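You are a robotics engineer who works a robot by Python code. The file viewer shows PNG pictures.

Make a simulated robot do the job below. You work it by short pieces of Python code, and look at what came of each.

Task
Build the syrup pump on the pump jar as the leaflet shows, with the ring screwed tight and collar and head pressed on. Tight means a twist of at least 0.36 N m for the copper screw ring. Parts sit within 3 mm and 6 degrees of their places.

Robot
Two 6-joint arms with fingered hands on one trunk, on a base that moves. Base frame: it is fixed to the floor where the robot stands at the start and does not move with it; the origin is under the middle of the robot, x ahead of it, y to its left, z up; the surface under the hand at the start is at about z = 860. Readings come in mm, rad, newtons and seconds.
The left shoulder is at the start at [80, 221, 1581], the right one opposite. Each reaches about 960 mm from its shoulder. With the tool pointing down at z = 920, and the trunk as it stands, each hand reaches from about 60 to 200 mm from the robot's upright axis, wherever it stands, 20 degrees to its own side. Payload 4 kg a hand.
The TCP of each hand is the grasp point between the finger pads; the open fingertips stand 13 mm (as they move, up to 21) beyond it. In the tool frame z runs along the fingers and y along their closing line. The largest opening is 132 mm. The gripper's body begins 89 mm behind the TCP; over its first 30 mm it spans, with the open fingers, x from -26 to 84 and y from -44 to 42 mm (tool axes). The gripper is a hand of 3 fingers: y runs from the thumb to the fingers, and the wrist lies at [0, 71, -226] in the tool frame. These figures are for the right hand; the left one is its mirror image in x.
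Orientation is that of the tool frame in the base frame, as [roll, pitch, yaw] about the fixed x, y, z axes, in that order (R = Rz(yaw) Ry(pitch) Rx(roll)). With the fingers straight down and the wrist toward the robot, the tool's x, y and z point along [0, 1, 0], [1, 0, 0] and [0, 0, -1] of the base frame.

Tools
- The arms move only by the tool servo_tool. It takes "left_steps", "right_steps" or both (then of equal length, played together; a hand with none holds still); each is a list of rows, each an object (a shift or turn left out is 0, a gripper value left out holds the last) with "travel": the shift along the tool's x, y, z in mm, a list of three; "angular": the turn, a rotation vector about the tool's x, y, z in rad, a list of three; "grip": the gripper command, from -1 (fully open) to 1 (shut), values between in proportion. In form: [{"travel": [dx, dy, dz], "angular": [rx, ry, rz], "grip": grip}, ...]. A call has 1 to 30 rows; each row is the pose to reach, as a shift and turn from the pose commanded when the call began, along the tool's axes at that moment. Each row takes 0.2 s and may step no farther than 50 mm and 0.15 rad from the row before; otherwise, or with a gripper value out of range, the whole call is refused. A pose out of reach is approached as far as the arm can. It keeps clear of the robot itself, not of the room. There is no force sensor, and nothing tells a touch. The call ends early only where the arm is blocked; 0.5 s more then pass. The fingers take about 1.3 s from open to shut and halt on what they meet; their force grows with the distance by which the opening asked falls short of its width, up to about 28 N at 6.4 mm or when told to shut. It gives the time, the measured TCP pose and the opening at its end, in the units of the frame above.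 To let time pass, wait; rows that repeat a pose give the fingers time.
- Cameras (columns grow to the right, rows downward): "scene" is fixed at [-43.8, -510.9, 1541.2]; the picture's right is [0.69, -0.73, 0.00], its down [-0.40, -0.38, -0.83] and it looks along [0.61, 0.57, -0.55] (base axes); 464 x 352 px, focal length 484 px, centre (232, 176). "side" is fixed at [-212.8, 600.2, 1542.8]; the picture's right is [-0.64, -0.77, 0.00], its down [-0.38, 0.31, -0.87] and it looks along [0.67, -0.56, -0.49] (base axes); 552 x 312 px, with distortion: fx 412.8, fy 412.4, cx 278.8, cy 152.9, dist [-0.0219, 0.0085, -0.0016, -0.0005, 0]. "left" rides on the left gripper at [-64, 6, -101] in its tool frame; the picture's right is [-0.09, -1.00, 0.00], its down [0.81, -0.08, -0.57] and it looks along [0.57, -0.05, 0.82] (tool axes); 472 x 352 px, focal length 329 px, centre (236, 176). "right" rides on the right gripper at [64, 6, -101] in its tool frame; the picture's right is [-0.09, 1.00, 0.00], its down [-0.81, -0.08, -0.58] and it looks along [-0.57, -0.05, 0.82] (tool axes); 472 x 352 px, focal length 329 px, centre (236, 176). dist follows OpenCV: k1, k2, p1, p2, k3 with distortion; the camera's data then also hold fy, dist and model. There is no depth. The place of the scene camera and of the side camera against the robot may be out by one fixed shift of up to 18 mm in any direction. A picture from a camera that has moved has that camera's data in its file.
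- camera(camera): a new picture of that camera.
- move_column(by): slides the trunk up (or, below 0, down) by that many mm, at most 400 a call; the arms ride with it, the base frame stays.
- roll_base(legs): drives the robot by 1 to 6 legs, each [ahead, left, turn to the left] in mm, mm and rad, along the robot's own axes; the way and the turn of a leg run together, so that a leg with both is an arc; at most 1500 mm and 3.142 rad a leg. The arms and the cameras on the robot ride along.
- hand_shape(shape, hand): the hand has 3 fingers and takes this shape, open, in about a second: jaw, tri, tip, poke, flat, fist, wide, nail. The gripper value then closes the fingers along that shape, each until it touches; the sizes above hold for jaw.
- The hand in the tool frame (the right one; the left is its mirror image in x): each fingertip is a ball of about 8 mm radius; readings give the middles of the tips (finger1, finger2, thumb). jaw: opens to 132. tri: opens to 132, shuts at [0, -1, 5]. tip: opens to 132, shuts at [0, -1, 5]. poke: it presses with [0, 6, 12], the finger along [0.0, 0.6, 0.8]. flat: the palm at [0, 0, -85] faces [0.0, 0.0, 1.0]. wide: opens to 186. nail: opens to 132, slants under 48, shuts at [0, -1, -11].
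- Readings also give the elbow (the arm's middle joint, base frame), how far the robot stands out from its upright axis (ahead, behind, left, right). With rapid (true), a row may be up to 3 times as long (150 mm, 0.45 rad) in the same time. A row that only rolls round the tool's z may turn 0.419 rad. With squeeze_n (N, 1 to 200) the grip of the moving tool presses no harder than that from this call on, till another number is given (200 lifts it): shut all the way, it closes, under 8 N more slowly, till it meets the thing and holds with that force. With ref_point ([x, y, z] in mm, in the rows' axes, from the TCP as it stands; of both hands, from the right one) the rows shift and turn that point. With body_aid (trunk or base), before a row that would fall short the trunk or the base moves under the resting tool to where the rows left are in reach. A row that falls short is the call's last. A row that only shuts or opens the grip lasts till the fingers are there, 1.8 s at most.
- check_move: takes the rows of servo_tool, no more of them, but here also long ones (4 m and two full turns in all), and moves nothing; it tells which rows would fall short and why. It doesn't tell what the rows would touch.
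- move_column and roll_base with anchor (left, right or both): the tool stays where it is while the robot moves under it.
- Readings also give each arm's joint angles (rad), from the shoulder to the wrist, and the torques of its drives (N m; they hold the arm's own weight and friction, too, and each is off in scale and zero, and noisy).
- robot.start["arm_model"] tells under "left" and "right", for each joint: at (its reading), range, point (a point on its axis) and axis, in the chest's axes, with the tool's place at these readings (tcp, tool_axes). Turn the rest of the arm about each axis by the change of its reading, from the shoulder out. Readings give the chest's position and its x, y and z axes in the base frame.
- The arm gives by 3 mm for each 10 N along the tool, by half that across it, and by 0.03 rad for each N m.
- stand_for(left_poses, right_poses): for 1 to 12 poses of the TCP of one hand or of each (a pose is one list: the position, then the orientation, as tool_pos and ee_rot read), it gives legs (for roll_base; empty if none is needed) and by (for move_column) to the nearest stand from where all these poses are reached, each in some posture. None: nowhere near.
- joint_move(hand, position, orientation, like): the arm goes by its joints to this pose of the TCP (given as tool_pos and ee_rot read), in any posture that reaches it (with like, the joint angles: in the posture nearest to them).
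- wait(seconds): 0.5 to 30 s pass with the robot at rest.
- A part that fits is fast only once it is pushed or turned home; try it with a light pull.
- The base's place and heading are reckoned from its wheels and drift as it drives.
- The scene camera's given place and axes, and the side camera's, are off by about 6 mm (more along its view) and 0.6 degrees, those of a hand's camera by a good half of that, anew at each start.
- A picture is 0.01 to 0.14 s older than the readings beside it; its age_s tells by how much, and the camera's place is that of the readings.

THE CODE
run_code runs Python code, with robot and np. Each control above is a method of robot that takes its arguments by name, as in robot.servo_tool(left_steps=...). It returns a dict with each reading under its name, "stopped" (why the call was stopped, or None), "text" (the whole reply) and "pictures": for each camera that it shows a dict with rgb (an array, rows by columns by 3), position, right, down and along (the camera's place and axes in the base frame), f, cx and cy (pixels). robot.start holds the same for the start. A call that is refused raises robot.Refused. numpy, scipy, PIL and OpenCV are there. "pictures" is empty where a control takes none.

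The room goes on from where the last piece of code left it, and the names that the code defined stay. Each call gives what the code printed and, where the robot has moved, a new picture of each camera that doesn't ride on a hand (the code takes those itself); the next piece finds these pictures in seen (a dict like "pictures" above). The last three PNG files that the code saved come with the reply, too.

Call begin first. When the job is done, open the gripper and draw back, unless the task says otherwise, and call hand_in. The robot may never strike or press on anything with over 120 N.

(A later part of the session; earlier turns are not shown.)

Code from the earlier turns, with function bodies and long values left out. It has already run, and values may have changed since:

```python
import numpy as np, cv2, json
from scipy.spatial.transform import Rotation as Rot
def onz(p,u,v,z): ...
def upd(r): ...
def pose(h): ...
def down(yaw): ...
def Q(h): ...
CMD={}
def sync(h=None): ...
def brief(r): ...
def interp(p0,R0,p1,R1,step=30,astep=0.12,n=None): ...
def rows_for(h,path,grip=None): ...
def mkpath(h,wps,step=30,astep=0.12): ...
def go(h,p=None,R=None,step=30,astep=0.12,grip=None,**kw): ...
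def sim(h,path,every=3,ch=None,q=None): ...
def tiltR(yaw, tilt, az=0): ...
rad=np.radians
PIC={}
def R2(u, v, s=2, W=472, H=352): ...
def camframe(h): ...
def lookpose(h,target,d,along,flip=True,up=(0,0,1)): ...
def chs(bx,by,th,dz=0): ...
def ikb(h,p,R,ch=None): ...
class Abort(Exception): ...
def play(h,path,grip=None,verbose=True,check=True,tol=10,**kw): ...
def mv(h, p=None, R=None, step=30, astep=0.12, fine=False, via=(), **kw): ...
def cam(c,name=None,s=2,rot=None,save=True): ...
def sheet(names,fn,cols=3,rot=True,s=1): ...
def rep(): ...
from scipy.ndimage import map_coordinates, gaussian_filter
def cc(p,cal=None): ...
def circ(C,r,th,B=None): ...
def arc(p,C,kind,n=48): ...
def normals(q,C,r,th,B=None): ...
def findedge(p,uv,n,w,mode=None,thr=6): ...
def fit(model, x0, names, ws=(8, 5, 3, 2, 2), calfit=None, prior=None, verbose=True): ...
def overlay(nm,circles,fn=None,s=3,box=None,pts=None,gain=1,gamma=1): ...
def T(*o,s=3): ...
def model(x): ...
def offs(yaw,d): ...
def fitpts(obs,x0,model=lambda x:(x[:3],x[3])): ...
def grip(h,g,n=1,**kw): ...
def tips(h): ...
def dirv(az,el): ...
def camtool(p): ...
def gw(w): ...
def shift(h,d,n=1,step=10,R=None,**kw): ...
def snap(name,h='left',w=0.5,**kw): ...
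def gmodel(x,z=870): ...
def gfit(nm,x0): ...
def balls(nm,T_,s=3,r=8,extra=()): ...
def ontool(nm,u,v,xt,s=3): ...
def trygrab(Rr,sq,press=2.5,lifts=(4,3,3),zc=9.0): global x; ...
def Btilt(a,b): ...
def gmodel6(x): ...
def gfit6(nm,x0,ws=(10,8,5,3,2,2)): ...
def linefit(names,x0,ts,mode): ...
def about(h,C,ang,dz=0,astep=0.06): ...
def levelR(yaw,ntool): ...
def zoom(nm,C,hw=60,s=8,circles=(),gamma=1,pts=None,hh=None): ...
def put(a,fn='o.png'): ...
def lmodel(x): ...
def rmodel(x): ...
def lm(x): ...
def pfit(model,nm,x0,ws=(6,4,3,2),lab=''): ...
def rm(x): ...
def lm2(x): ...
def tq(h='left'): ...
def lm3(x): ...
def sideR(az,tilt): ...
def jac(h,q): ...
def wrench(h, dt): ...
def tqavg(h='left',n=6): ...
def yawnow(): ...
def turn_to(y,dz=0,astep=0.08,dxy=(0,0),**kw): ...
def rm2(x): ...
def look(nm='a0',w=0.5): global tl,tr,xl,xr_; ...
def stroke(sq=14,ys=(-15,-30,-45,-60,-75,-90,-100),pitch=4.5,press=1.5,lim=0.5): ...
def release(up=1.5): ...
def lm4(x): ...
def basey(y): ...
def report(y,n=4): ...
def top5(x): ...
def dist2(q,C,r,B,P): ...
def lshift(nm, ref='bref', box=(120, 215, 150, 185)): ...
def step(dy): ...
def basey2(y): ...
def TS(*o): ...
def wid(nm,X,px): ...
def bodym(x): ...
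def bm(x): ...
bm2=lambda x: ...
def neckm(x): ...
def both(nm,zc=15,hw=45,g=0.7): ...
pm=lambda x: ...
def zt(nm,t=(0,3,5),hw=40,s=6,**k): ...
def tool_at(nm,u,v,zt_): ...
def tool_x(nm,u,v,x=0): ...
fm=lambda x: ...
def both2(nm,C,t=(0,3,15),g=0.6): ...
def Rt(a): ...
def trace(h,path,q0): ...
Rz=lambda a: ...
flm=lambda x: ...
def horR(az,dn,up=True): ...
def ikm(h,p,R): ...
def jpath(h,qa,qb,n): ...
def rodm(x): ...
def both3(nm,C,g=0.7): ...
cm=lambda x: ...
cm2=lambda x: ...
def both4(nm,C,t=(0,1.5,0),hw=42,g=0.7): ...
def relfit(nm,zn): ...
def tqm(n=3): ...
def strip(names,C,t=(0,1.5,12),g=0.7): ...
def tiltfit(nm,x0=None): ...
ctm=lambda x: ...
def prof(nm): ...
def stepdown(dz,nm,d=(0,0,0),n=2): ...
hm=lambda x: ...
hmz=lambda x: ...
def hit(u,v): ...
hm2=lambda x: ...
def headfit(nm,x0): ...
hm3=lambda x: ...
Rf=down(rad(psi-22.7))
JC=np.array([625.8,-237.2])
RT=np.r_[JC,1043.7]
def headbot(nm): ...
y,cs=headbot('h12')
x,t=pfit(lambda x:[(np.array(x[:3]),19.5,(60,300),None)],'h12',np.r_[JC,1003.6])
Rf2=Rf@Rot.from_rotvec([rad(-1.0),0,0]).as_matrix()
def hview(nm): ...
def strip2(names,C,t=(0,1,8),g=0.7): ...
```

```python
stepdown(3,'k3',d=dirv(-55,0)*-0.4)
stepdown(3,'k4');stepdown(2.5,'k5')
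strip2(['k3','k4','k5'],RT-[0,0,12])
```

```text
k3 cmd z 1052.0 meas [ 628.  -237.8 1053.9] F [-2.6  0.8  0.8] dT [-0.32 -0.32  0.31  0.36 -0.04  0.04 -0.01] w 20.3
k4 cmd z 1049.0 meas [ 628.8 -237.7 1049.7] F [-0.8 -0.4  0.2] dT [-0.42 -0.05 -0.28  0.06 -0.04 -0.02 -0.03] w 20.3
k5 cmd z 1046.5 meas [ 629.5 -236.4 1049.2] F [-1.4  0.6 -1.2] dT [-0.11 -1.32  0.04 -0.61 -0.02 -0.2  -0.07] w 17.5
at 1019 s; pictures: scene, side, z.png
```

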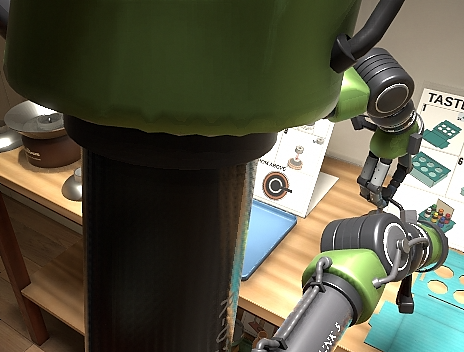

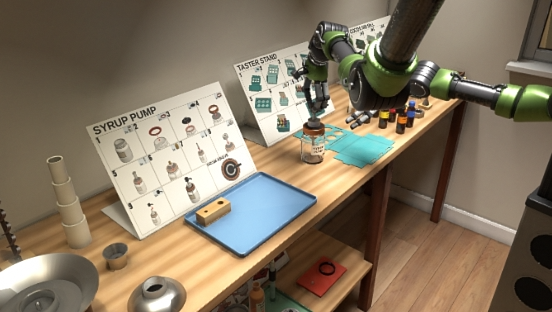

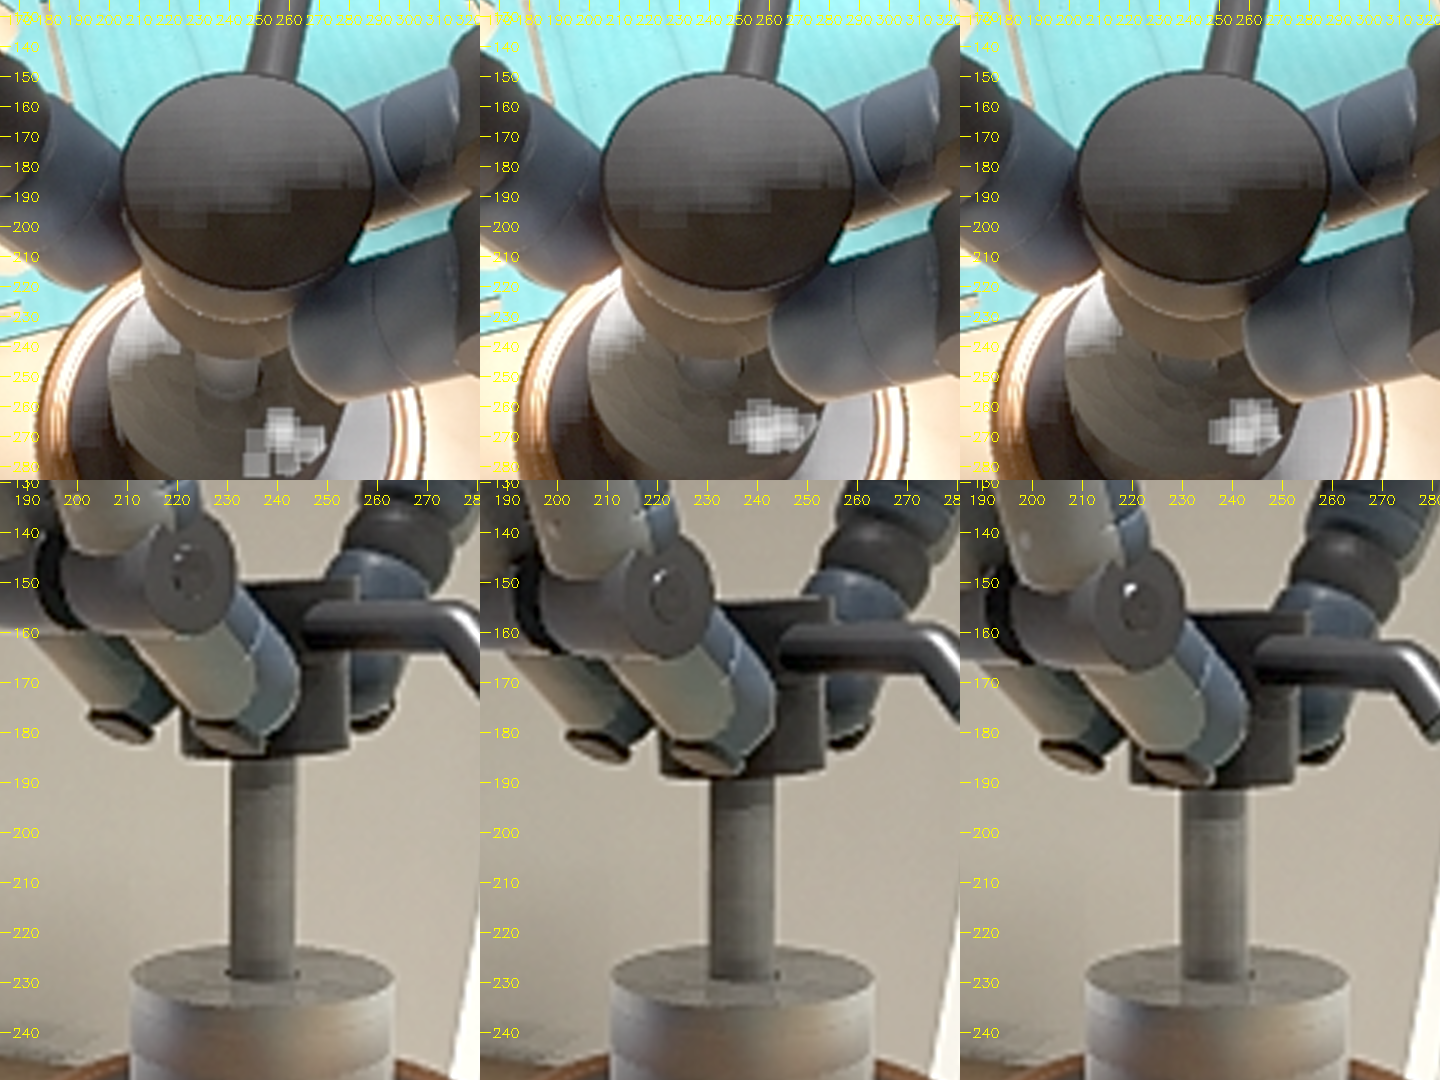

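```python
shift('left',[0,0,1],step=1,verbose=False)
r=grip('left',gw(26),n=2,squeeze_n=5);r=grip('left',gw(44))
shift('left',[0,0,38],step=6)
snap('k6');cam('right','k6r',save=False)
x3,t3=pfit(hm3,'k6',np.r_[JC,1056])
r=grip('left',1,squeeze_n=200);print(tips('left'))
snap('k7');cam('right','k7r',save=False)
strip2(['k6','k7'],RT+[0,0,5],t=(0,1,20))
```

```text
left at [ 626.6 -237.  1087.7] rpy [ 179.28    0.   -100.55] err [-2.54 -0.9   2.2 ] aerr [-0.05 -0.27 -0.05] w 43.4 t 1023.0
k6  [ 626.28 -237.26 1056.25] tool [ 1.39 -0.58 29.47]
[[-12.4   1.4   3.3]
 [ 12.2   2.3   2.5]
 [  0.8   0.8   0.1]]
at 1026 s; pictures: scene, side, z.png
```

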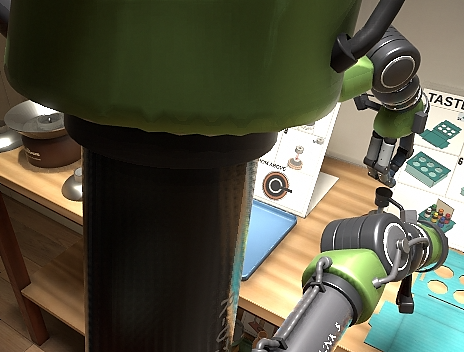

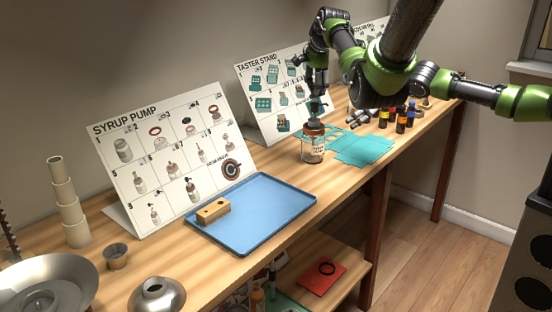

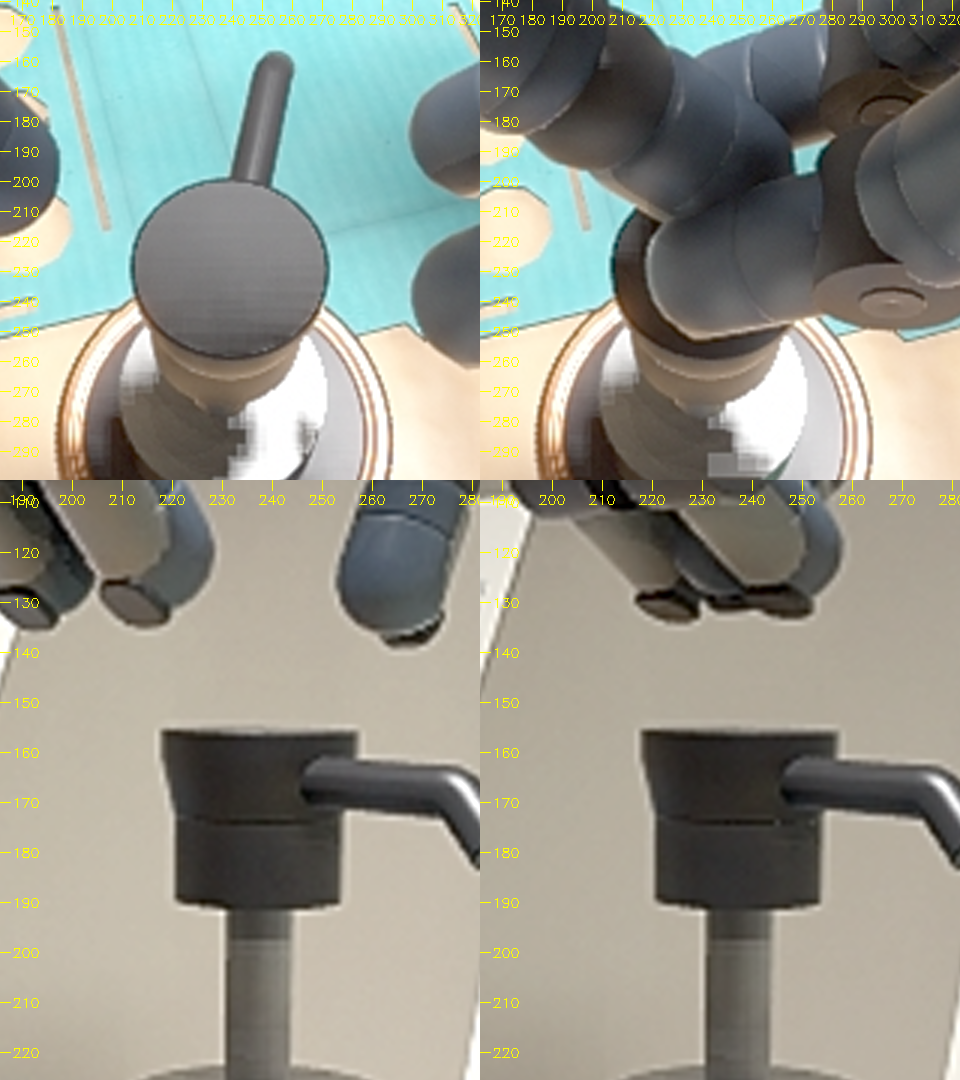

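```python
def hprof(nm):
    im=np.asarray(PIC[nm]['rgb']).astype(float)[::-1,::-1].mean(2)
    def edge(v,lo,hi,sg):
        g=np.gradient(gaussian_filter(v,0.6))*sg;i=lo+np.argmax(g[lo:hi]);a,b,c=g[i-1:i+2];return i+0.5*(a-c)/(a-2*b+c)
    row=im[181:187].mean(0);l=edge(row,212,230,-1);r=edge(row,246,264,1)
    li,ri=int(round(l)),int(round(r))
    b1=edge(im[:,li+2:li+7].mean(1),185,205,1);b2=edge(im[:,ri-6:ri-1].mean(1),185,205,1)
    row=im[236:243].mean(0);cl=edge(row,204,220,-1)
    ct=edge(im[:,int(cl)+10:int(cl)+16].mean(1),216,228,-1)
    print(nm,f'head centre {(l+r)/2:.2f} bottom {b1:.2f} {b2:.2f} collar left {cl:.2f} top {ct:.2f} gap {ct-(b1+b2)/2:.2f}')
hprof('k6r');hprof('k7r')
shift('left',Rf@np.array([1.2,-2.2,0])+[0,0,-7],step=3,verbose=False)
shift('left',[0,0,-6],step=2,verbose=False)
T0=tqm()
for k in range(4): stepdown(2.5,f'm{k}');hprof(f'm{k}r')
print(tips('left'))
strip2(['m0','m1','m2','m3'],RT+[0,0,-5],t=(0,1,20))
```

```text
k6r head centre 237.14 bottom 190.68 190.97 collar left 211.00 top 223.32 gap 32.50
k7r head centre 237.12 bottom 190.70 191.00 collar left 211.05 top 223.20 gap 32.35
m0 cmd z 1070.0 meas [ 629.9 -237.2 1072.7] F [-0.3  1.   0.4] dT [ 0.34  0.03  0.08  0.19  0.01  0.02 -0.03] w 0.0
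m0r head centre 237.14 bottom 190.68 190.99 collar left 210.98 top 223.31 gap 32.47
m1 cmd z 1067.5 meas [ 629.8 -238.5 1070. ] F [ 1.1  0.2 -3.2] dT [ 0.4  -1.82  0.07 -1.42  0.1  -0.27 -0.02] w 0.0
m1r head centre 237.12 bottom 190.70 191.07 collar left 218.04 top 222.78 gap 31.89
m2 cmd z 1065.0 meas [ 629.9 -238.7 1069.6] F [ 3.3 -0.6 -7.8] dT [ 0.57 -3.81  0.09 -3.19  0.16 -0.41 -0.02] w 0.0
m2r head centre 237.75 bottom 190.41 191.21 collar left 218.30 top 222.84 gap 32.03
m3 cmd z 1062.5 meas [ 630.4 -239.1 1069.2] F [  2.1  -0.7 -11. ] dT [ 0.14 -6.02  0.02 -4.44  0.23 -0.6  -0.06] w 0.0
m3r head centre 239.10 bottom 190.34 191.35 collar left 218.50 top 223.11 gap 32.26
[[-12.   -0.1   2.6]
 [ 11.9   0.9   2.3]
 [  0.8   0.8   0.1]]
at 1037 s; pictures: scene, side, z.png
```

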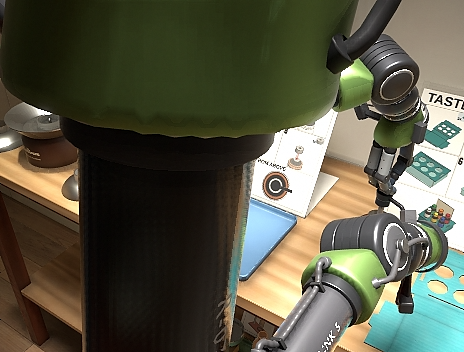

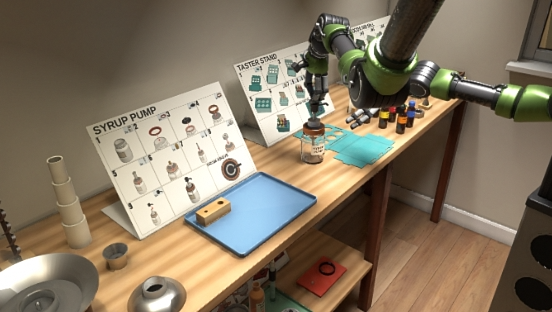

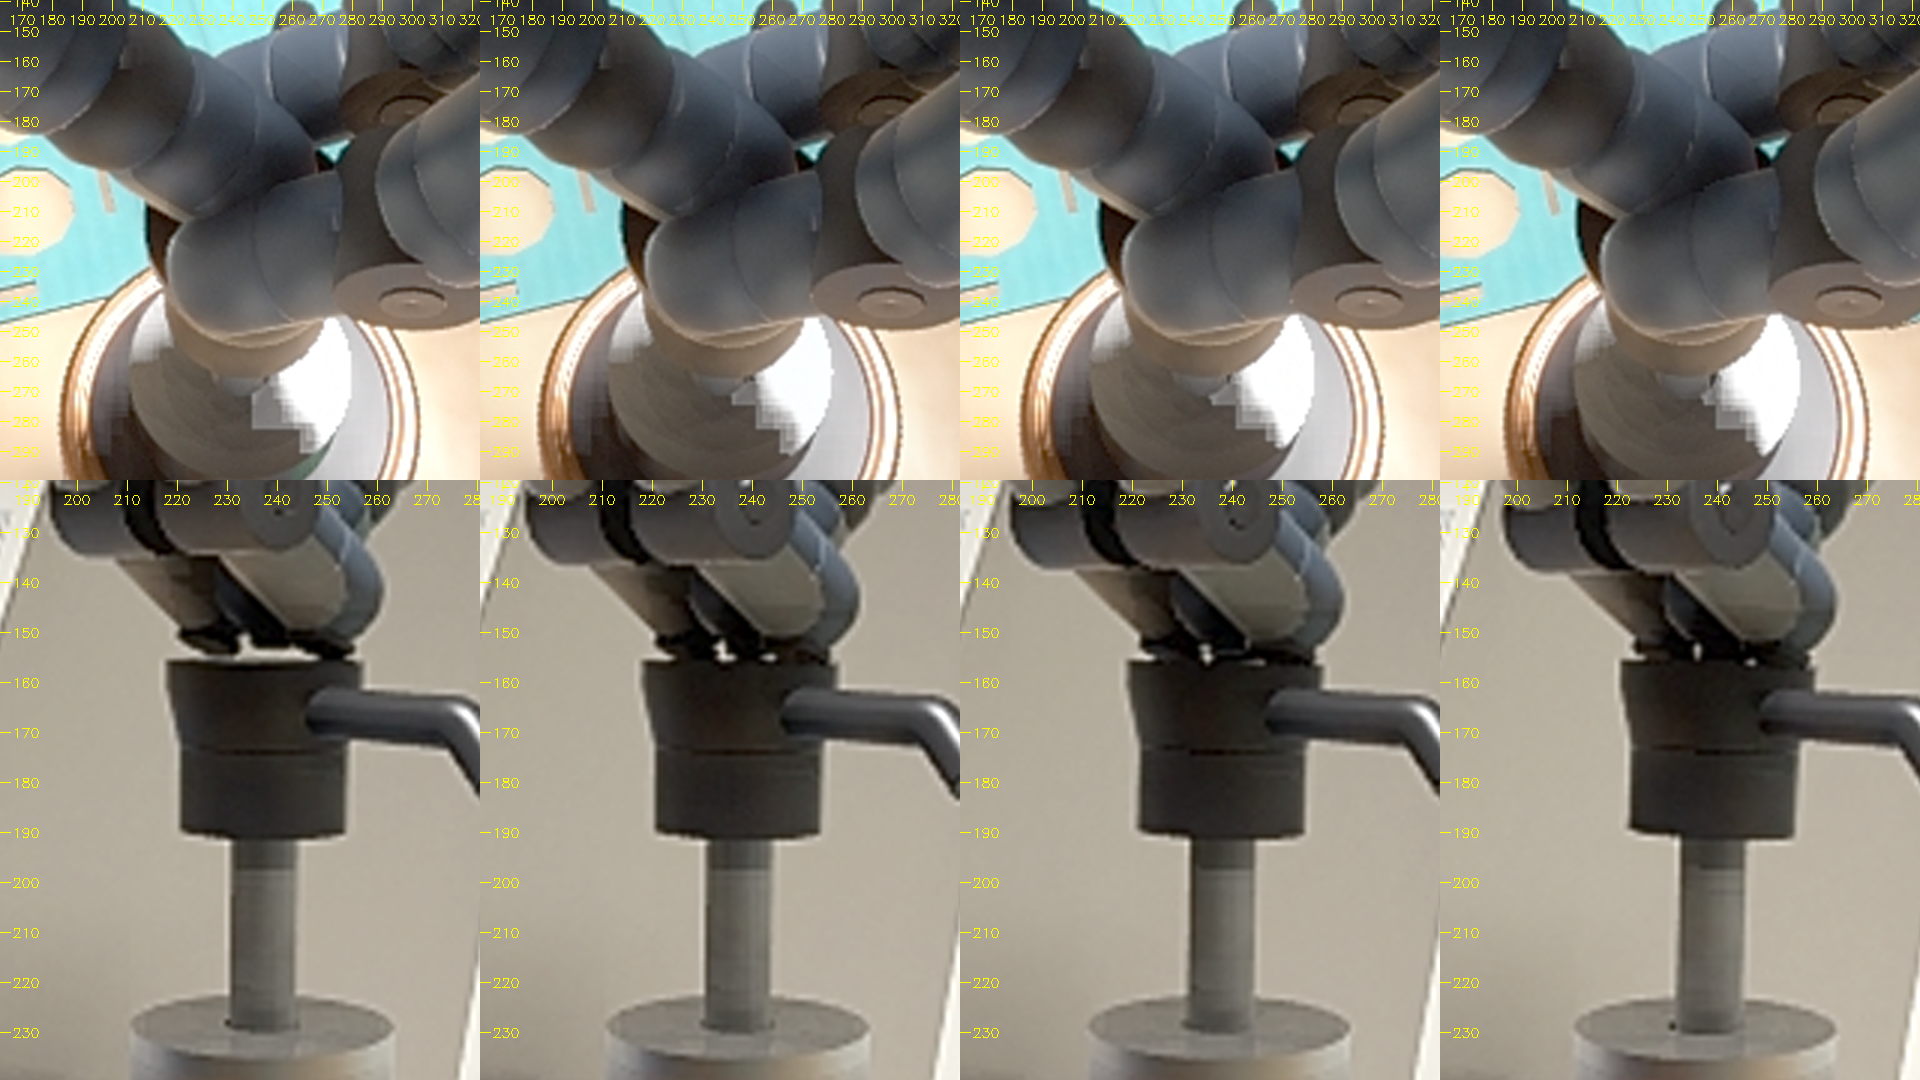

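```python
uu=dirv(-55,0)
stepdown(2,'m4',d=-1.8*uu);hprof('m4r')
stepdown(2.5,'m5',d=-1.2*uu);hprof('m5r')
stepdown(2.5,'m6',d=-1.0*uu);hprof('m6r')
strip2(['m3','m4','m5','m6'],RT+[0,0,-5],t=(0,1,20))
```

```text
m4 cmd z 1060.5 meas [ 629.3 -238.  1069.7] F [  2.6   0.1 -14.5] dT [ 0.82 -8.14  0.17 -5.82  0.04 -0.77 -0.09] w 0.0
m4r head centre 238.28 bottom 190.87 191.33 collar left 218.70 top 223.28 gap 32.18
m5 cmd z 1058.0 meas [ 630.  -238.3 1069.1] F [  3.1   0.8 -17.7] dT [  1.2  -10.17  -0.03  -7.25   0.2   -1.08  -0.12] w 0.0
m5r head centre 238.10 bottom 191.17 191.53 collar left 218.91 top 223.37 gap 32.02
m6 cmd z 1055.5 meas [ 629.9 -238.2 1069. ] F [  3.6   0.6 -21.2] dT [  1.34 -12.14   0.18  -8.67   0.14  -1.3   -0.13] w 0.0
m6r head centre 238.26 bottom 191.37 191.84 collar left 212.08 top 224.07 gap 32.46
at 1043 s; pictures: scene, side, z.png
```

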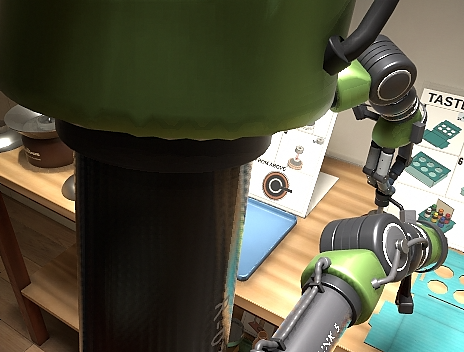

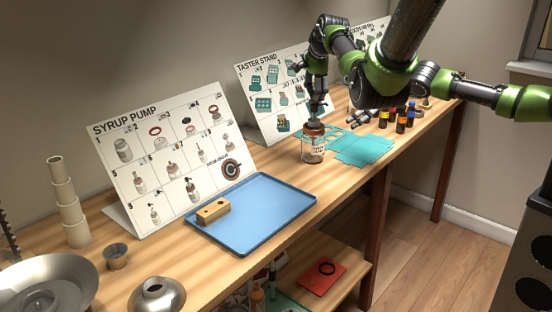

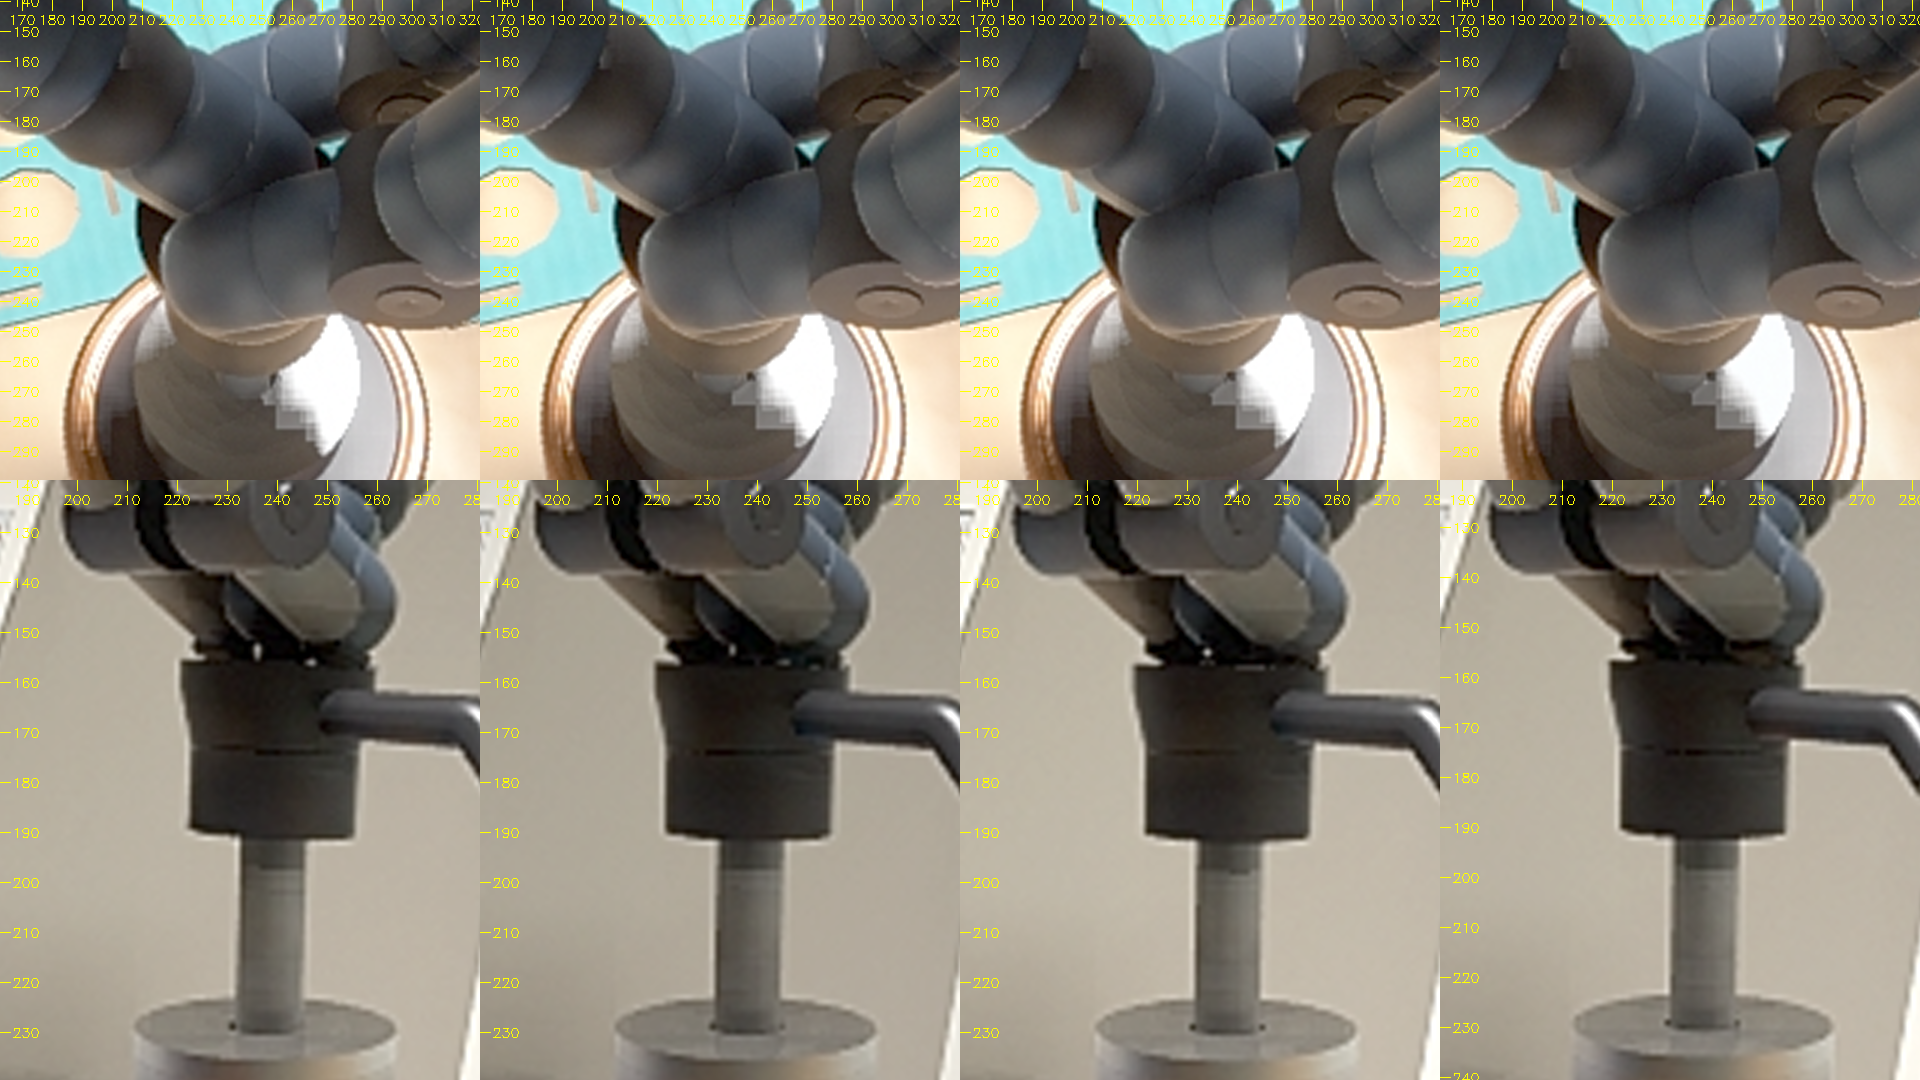

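```python
for k in (7,8,9): stepdown(2.5,f'm{k}',d=-1.0*uu);hprof(f'm{k}r')
p,R=CMD['left']
path=interp(p,R,p+7.0*uu+[0,0,17],R,1.5,0.1);p=path[-1][0]
path+=interp(p,R,p+[0,0,20],R,1.5,0.1)
r=upd(robot.servo_tool(left_steps=rows_for('left',path)));CMD['left']=path[-1];print(r['stopped'],pose('left')[0],CMD['left'][0])
r=grip('left',gw(44),squeeze_n=5)
snap('n0');cam('right','n0r',save=False);hprof('n0r');hprof('k6r')
x3,t3=pfit(hm3,'n0',np.r_[JC,1056])
strip2(['k6','m9','n0'],RT+[0,0,-5],t=(0,1,20))
```

```text
m7 cmd z 1053.0 meas [ 629.1 -235.8 1069.2] F [  2.2   1.2 -25.9] dT [  1.27 -15.78   0.35 -10.9    0.16  -1.95  -0.21] w 0.0
m7r head centre 237.86 bottom 191.84 192.21 collar left 220.91 top 223.73 gap 31.70
m8 cmd z 1050.5 meas [ 628.6 -235.5 1069.1] F [  2.5   1.7 -29. ] dT [  1.54 -17.88   0.24 -12.4    0.2   -2.38  -0.28] w 0.0
m8r head centre 237.35 bottom 192.21 192.35 collar left 219.36 top 223.90 gap 31.62
m9 cmd z 1048.0 meas [ 629.6 -236.1 1069.8] F [  3.5   1.6 -34.5] dT [  1.86 -20.9    0.1  -14.63   0.09  -2.73  -0.33] w 0.0
m9r head centre 237.58 bottom 192.47 192.78 collar left 219.28 top 224.34 gap 31.72
None [ 629.8 -238.4 1086.7] [ 631.08 -237.68 1085.  ]
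n0r head centre 237.22 bottom 190.23 190.59 collar left 217.89 top 222.63 gap 32.22
k6r head centre 237.14 bottom 190.68 190.97 collar left 211.00 top 223.32 gap 32.50
n0  [ 626.11 -236.5  1058.03] tool [ 0.18  2.01 29.53]
at 1056 s; pictures: scene, side, z.png
```

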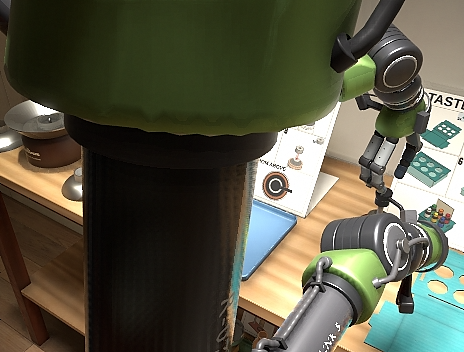

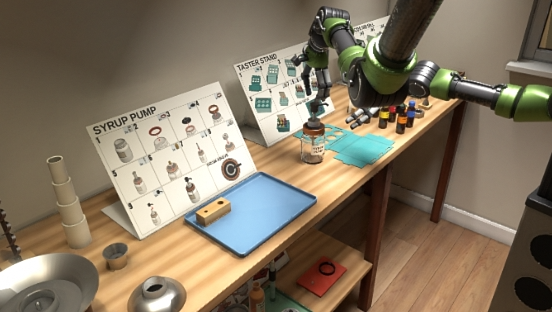

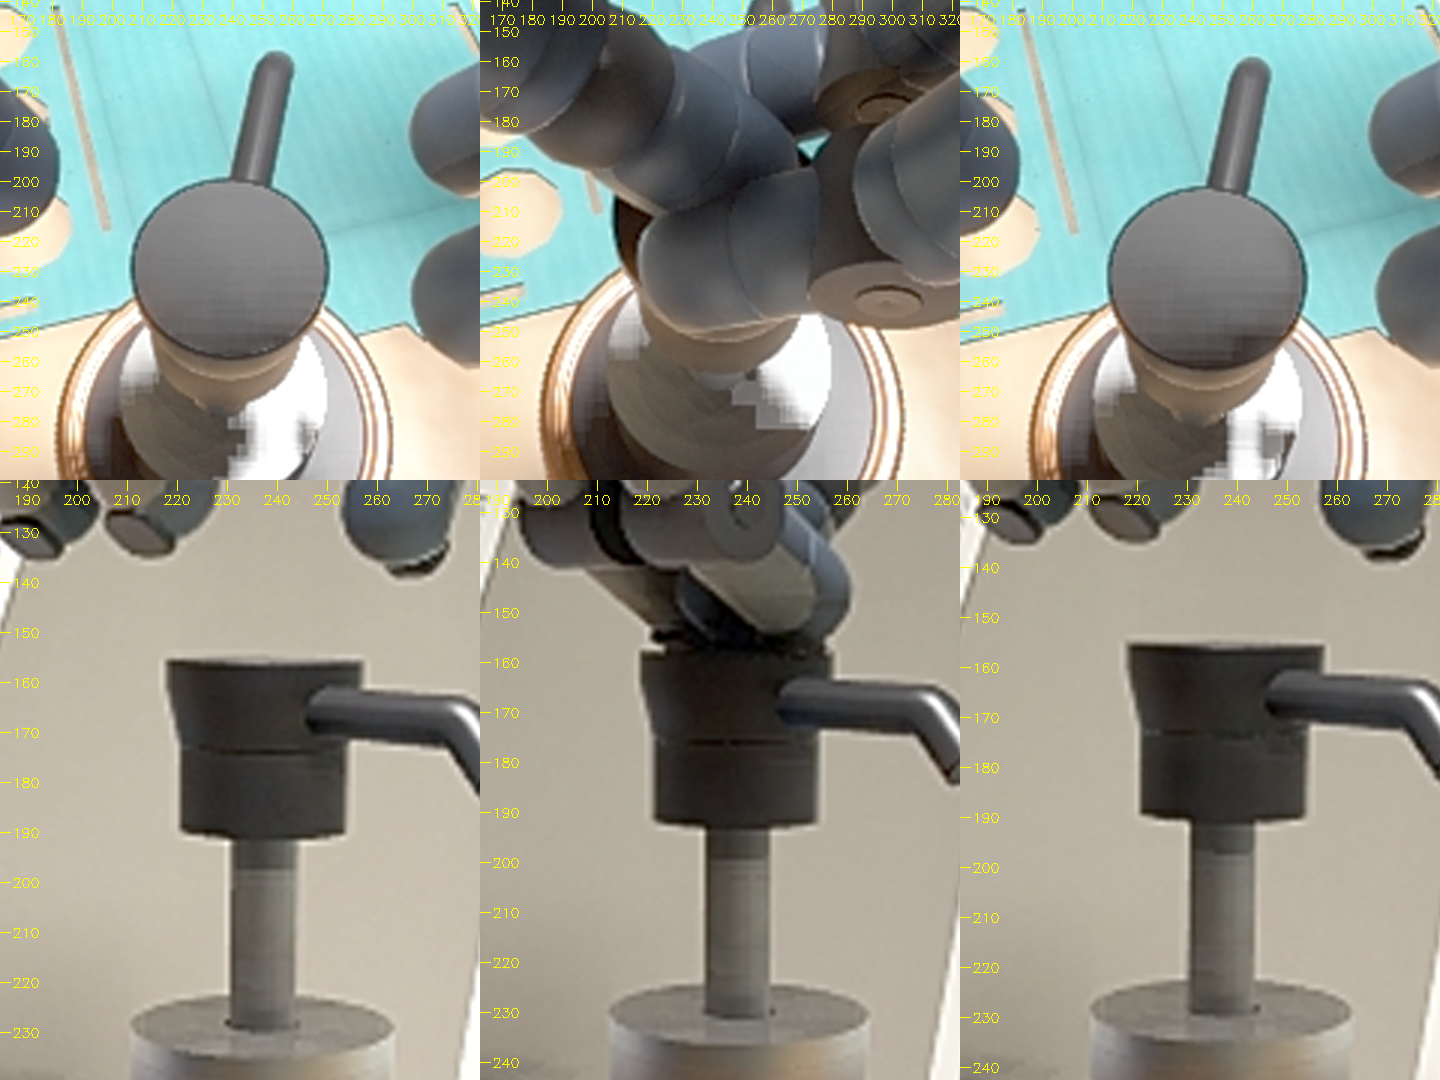

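```python
shift('left',Rf@np.array([t3[0]*0.5,t3[1]-1.2,0])+[0,0,-15],step=4)
shift('left',[0,0,-20.5],step=4)
snap('n1');x3,t3=pfit(hm3,'n1',x3)
if abs(t3[1]-1.2)>0.9 or abs(t3[0])>1.2:
    shift('left',Rf@np.array([t3[0]*0.7,t3[1]-1.2,0]),step=2);snap('n1');x3,t3=pfit(hm3,'n1',x3)
r=grip('left',1,squeeze_n=5);print(r['left_gripper_width'],tips('left'))
T0=tqm();cam('left','n2',save=False);cam('right','n2r',save=False)
stepdown(-2.8,'n3')
def strip3(names):
    put(np.hstack([zoom(n+'r',RT-[0,0,30],hw=48,hh=85,s=5,gamma=0.7) for n in names]),'z.png')
strip3(['n0','n2','n3'])
```

```text
left at [ 627.9 -239.3 1071.3] rpy [ 179.28    0.17 -100.67] err [-2.37 -1.68  1.3 ] aerr [ 0.12 -0.31 -0.16] w 44.4 t 1056.7
left at [ 628.4 -237.6 1050.2] rpy [ 179.34    0.06 -100.55] err [-1.87  0.02  0.7 ] aerr [-0.01 -0.34 -0.05] w 44.4 t 1058.4
n1  [ 628.55 -237.8  1057.55] tool [ 0.13  1.06 -6.58]
18.1 [[-11.7  19.2   4.9]
 [ 11.6  18.3   6.1]
 [ -0.8 -15.8   3.8]]
n3 cmd z 1052.3 meas [ 629.4 -238.3 1053.2] F [ 2.5 -1.5 -0.6] dT [-0.08  0.51  0.54 -0.27  0.04  0.01 -0.05] w 16.8
at 1064 s; pictures: scene, side, z.png
```

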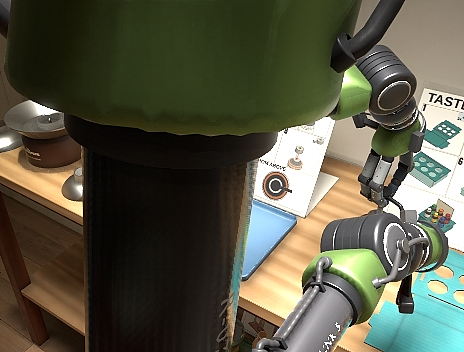

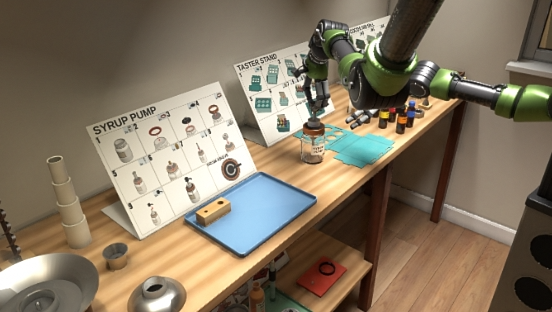

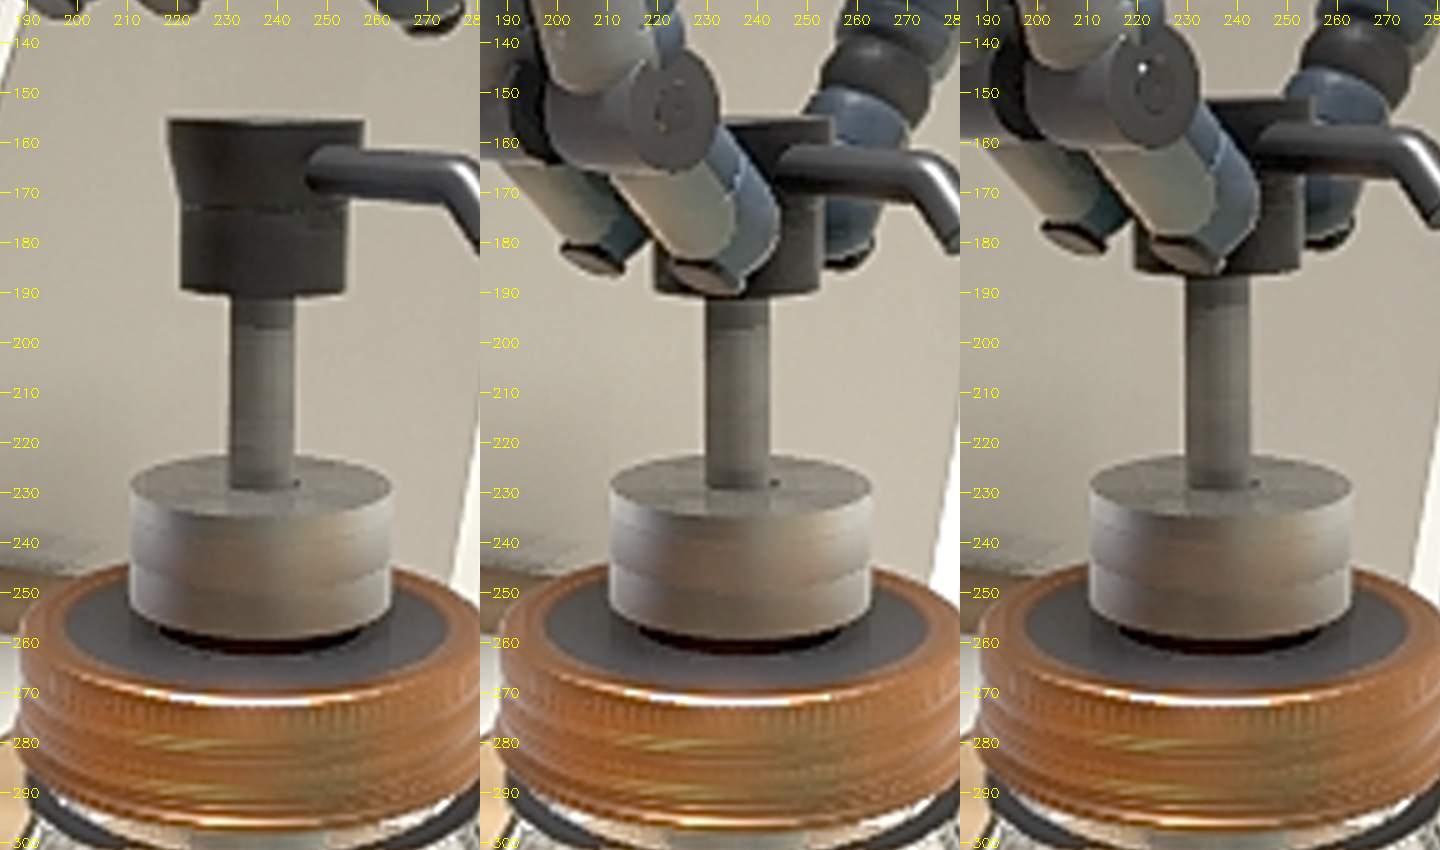

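```python
stepdown(-3,'n4');stepdown(-2.7,'n5')
strip3(['n3','n4','n5'])
```

```text
n4 cmd z 1055.3 meas [ 628.9 -237.9 1056.3] F [ 1.7 -1.4  1.1] dT [-0.24  1.34 -0.26  0.43 -0.05  0.11 -0.03] w 16.8
n5 cmd z 1058.0 meas [ 628.9 -238.8 1057.8] F [ 0.7 -0.6  3.1] dT [-0.15  2.14  0.    1.24 -0.08  0.21 -0.06] w 16.8
at 1069 s; pictures: scene, side, z.png
```

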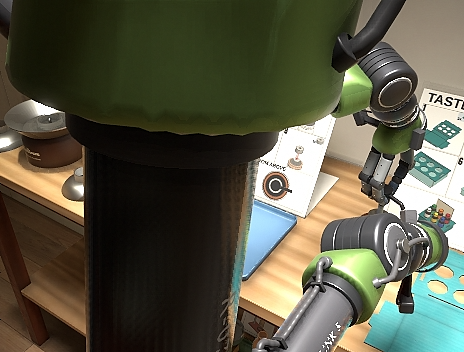

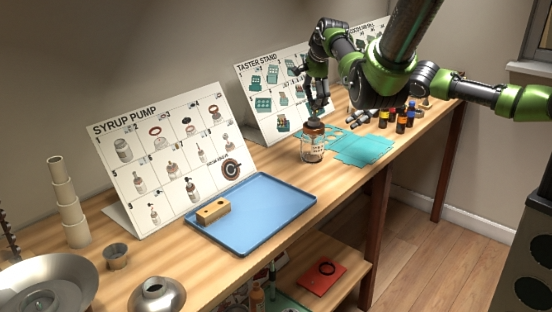

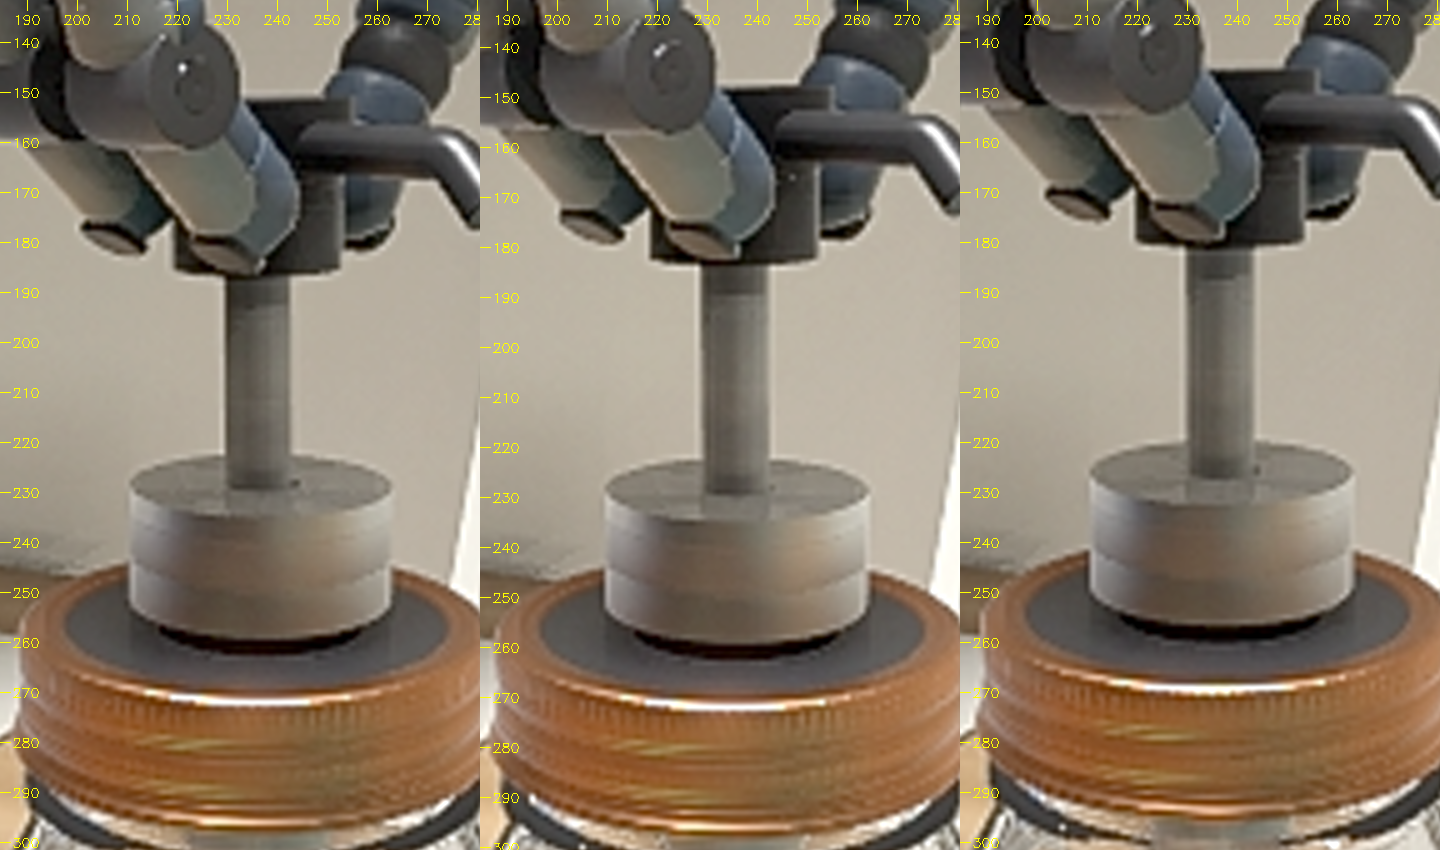

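```python
shift('left',[0,0,-8.7],step=1)
r=grip('left',gw(26),n=2,squeeze_n=5);r=grip('left',gw(50))
shift('left',[0,0,45],step=6)
snap('n6');cam('right','n6r',save=False);hprof('n6r')
x3,t3=pfit(hm3,'n6',np.r_[JC,1056.5])
put(np.hstack([overlay('n6',hm3(x3),s=2),overlay('n6r',[],s=2)]),'z.png')
```

```text
left at [ 629.4 -239.2 1050.8] rpy [ 179.34    0.06 -100.55] err [-0.87 -1.58  1.5 ] aerr [-0.01 -0.34 -0.05] w 17.2 t 1071.4
left at [ 630.  -238.6 1093.9] rpy [ 179.22    0.06 -100.67] err [-0.27 -0.98 -0.4 ] aerr [ 0.02 -0.23 -0.16] w 50.2 t 1075.6
n6r head centre 238.29 bottom 190.95 191.02 collar left 212.82 top 222.38 gap 31.39
n6  [ 627.22 -238.04 1056.35] tool [ 1.52  1.37 37.76]
at 1076 s; pictures: scene, side, z.png
```

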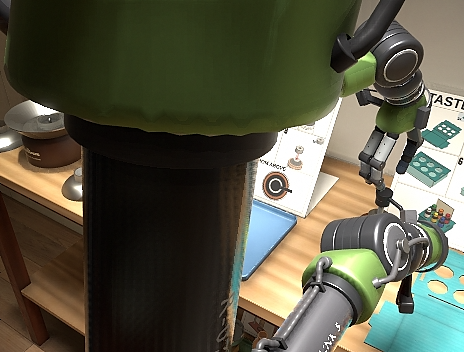

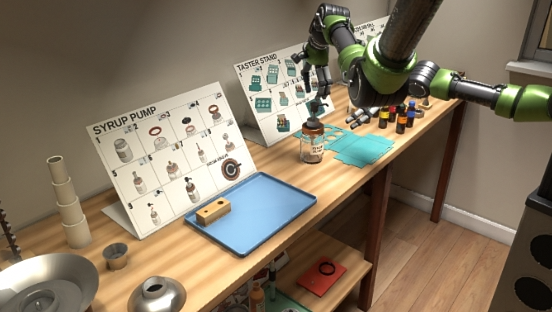

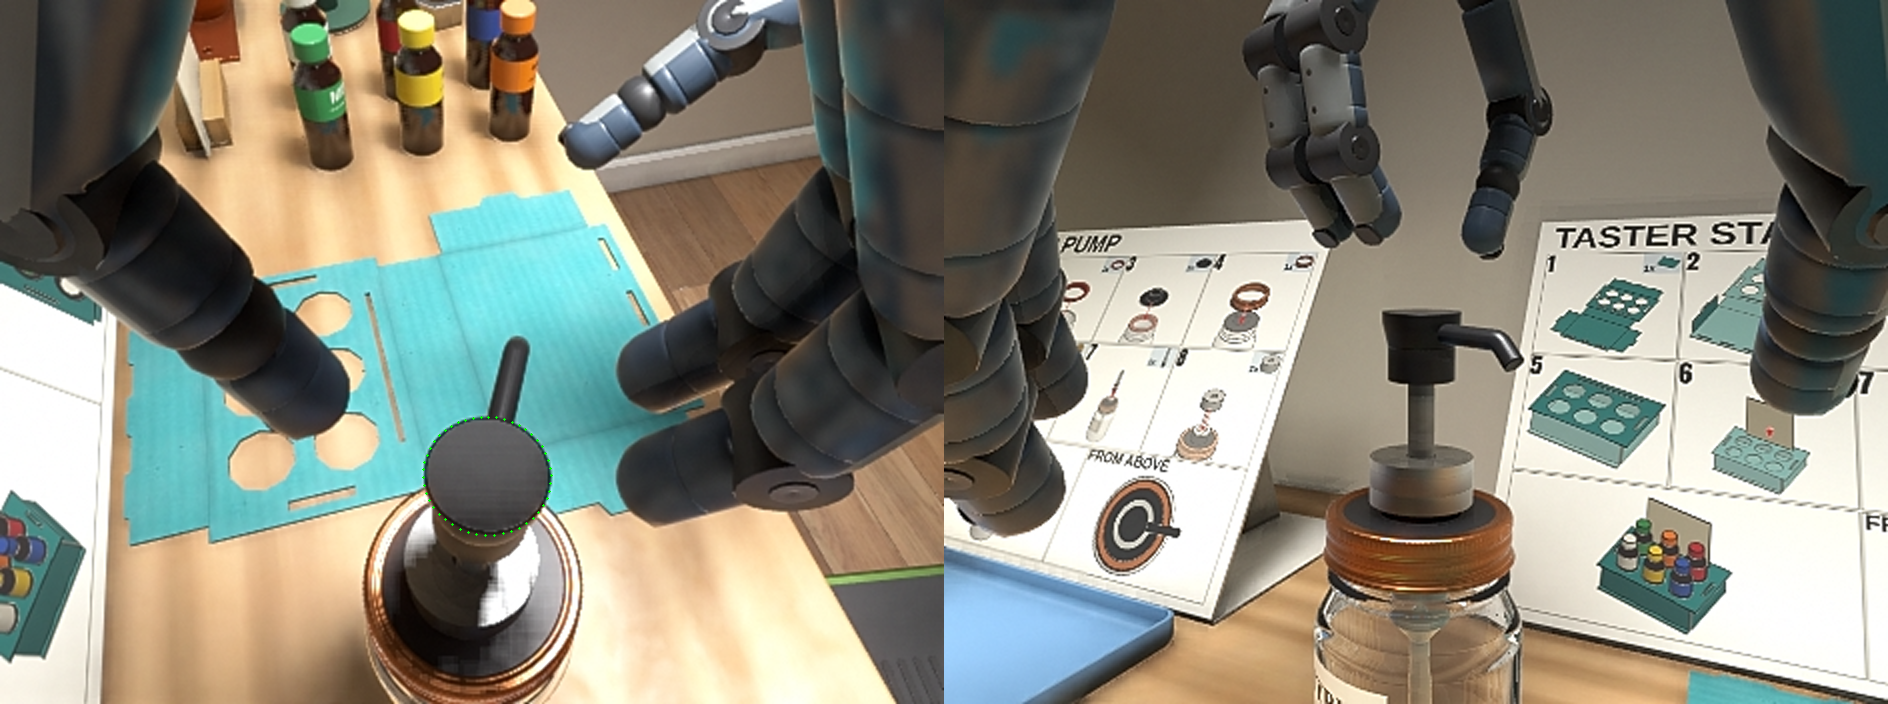

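```python
B=onz(cc(PIC['n6']),*R2(518.5,347,2),x3[2]-6.3);print('spout az',np.degrees(np.arctan2(*(B[:2]-x3[:2])[::-1]))%360)
mv('left',[560,-90,1130],down(rad(-70)),via=[([628,-236,1125],Rf)],step=25)
pr,Rr_=pose('right');mv('right',pr-60*dirv(35,0)+[0,0,20],Rr_,step=20)
Pl2,Rl2=lookpose('left',np.r_[JC,960],310,dirv(-25,-10));print(Pl2)
mv('left',Pl2,Rl2,via=[([480,-90,1080],Rl2)],step=25)
snap('fin');cam('right','finr',save=False)
put(np.hstack([overlay('fin',[],s=3)[:,350:1100],overlay('finr',[],s=3)[:,350:1100]]),'z.png')
```

```text
spout az 251.54759216547097
left at [ 558.9  -89.1 1132.1] rpy [179.56   0.17 -70.19] err [-1.1  0.9  2.1] aerr [ 0.01  0.47 -0.19] w 50.2 t 1078.5
right at [ 481.  -339.  1067.8] rpy [-173.26   49.68 -136.59] err [0.55 0.11 0.6 ] aerr [-0.18  0.14  0.01] w 130.7 t 1079.9
[ 454.7  -157.5   988.21]
left at [ 456.6 -157.3  988.8] rpy [-174.75  -44.52  -32.31] err [1.9  0.2  0.59] aerr [0.04 0.13 0.15] w 50.3 t 1084.0
at 1085 s; pictures: scene, side, z.png
```

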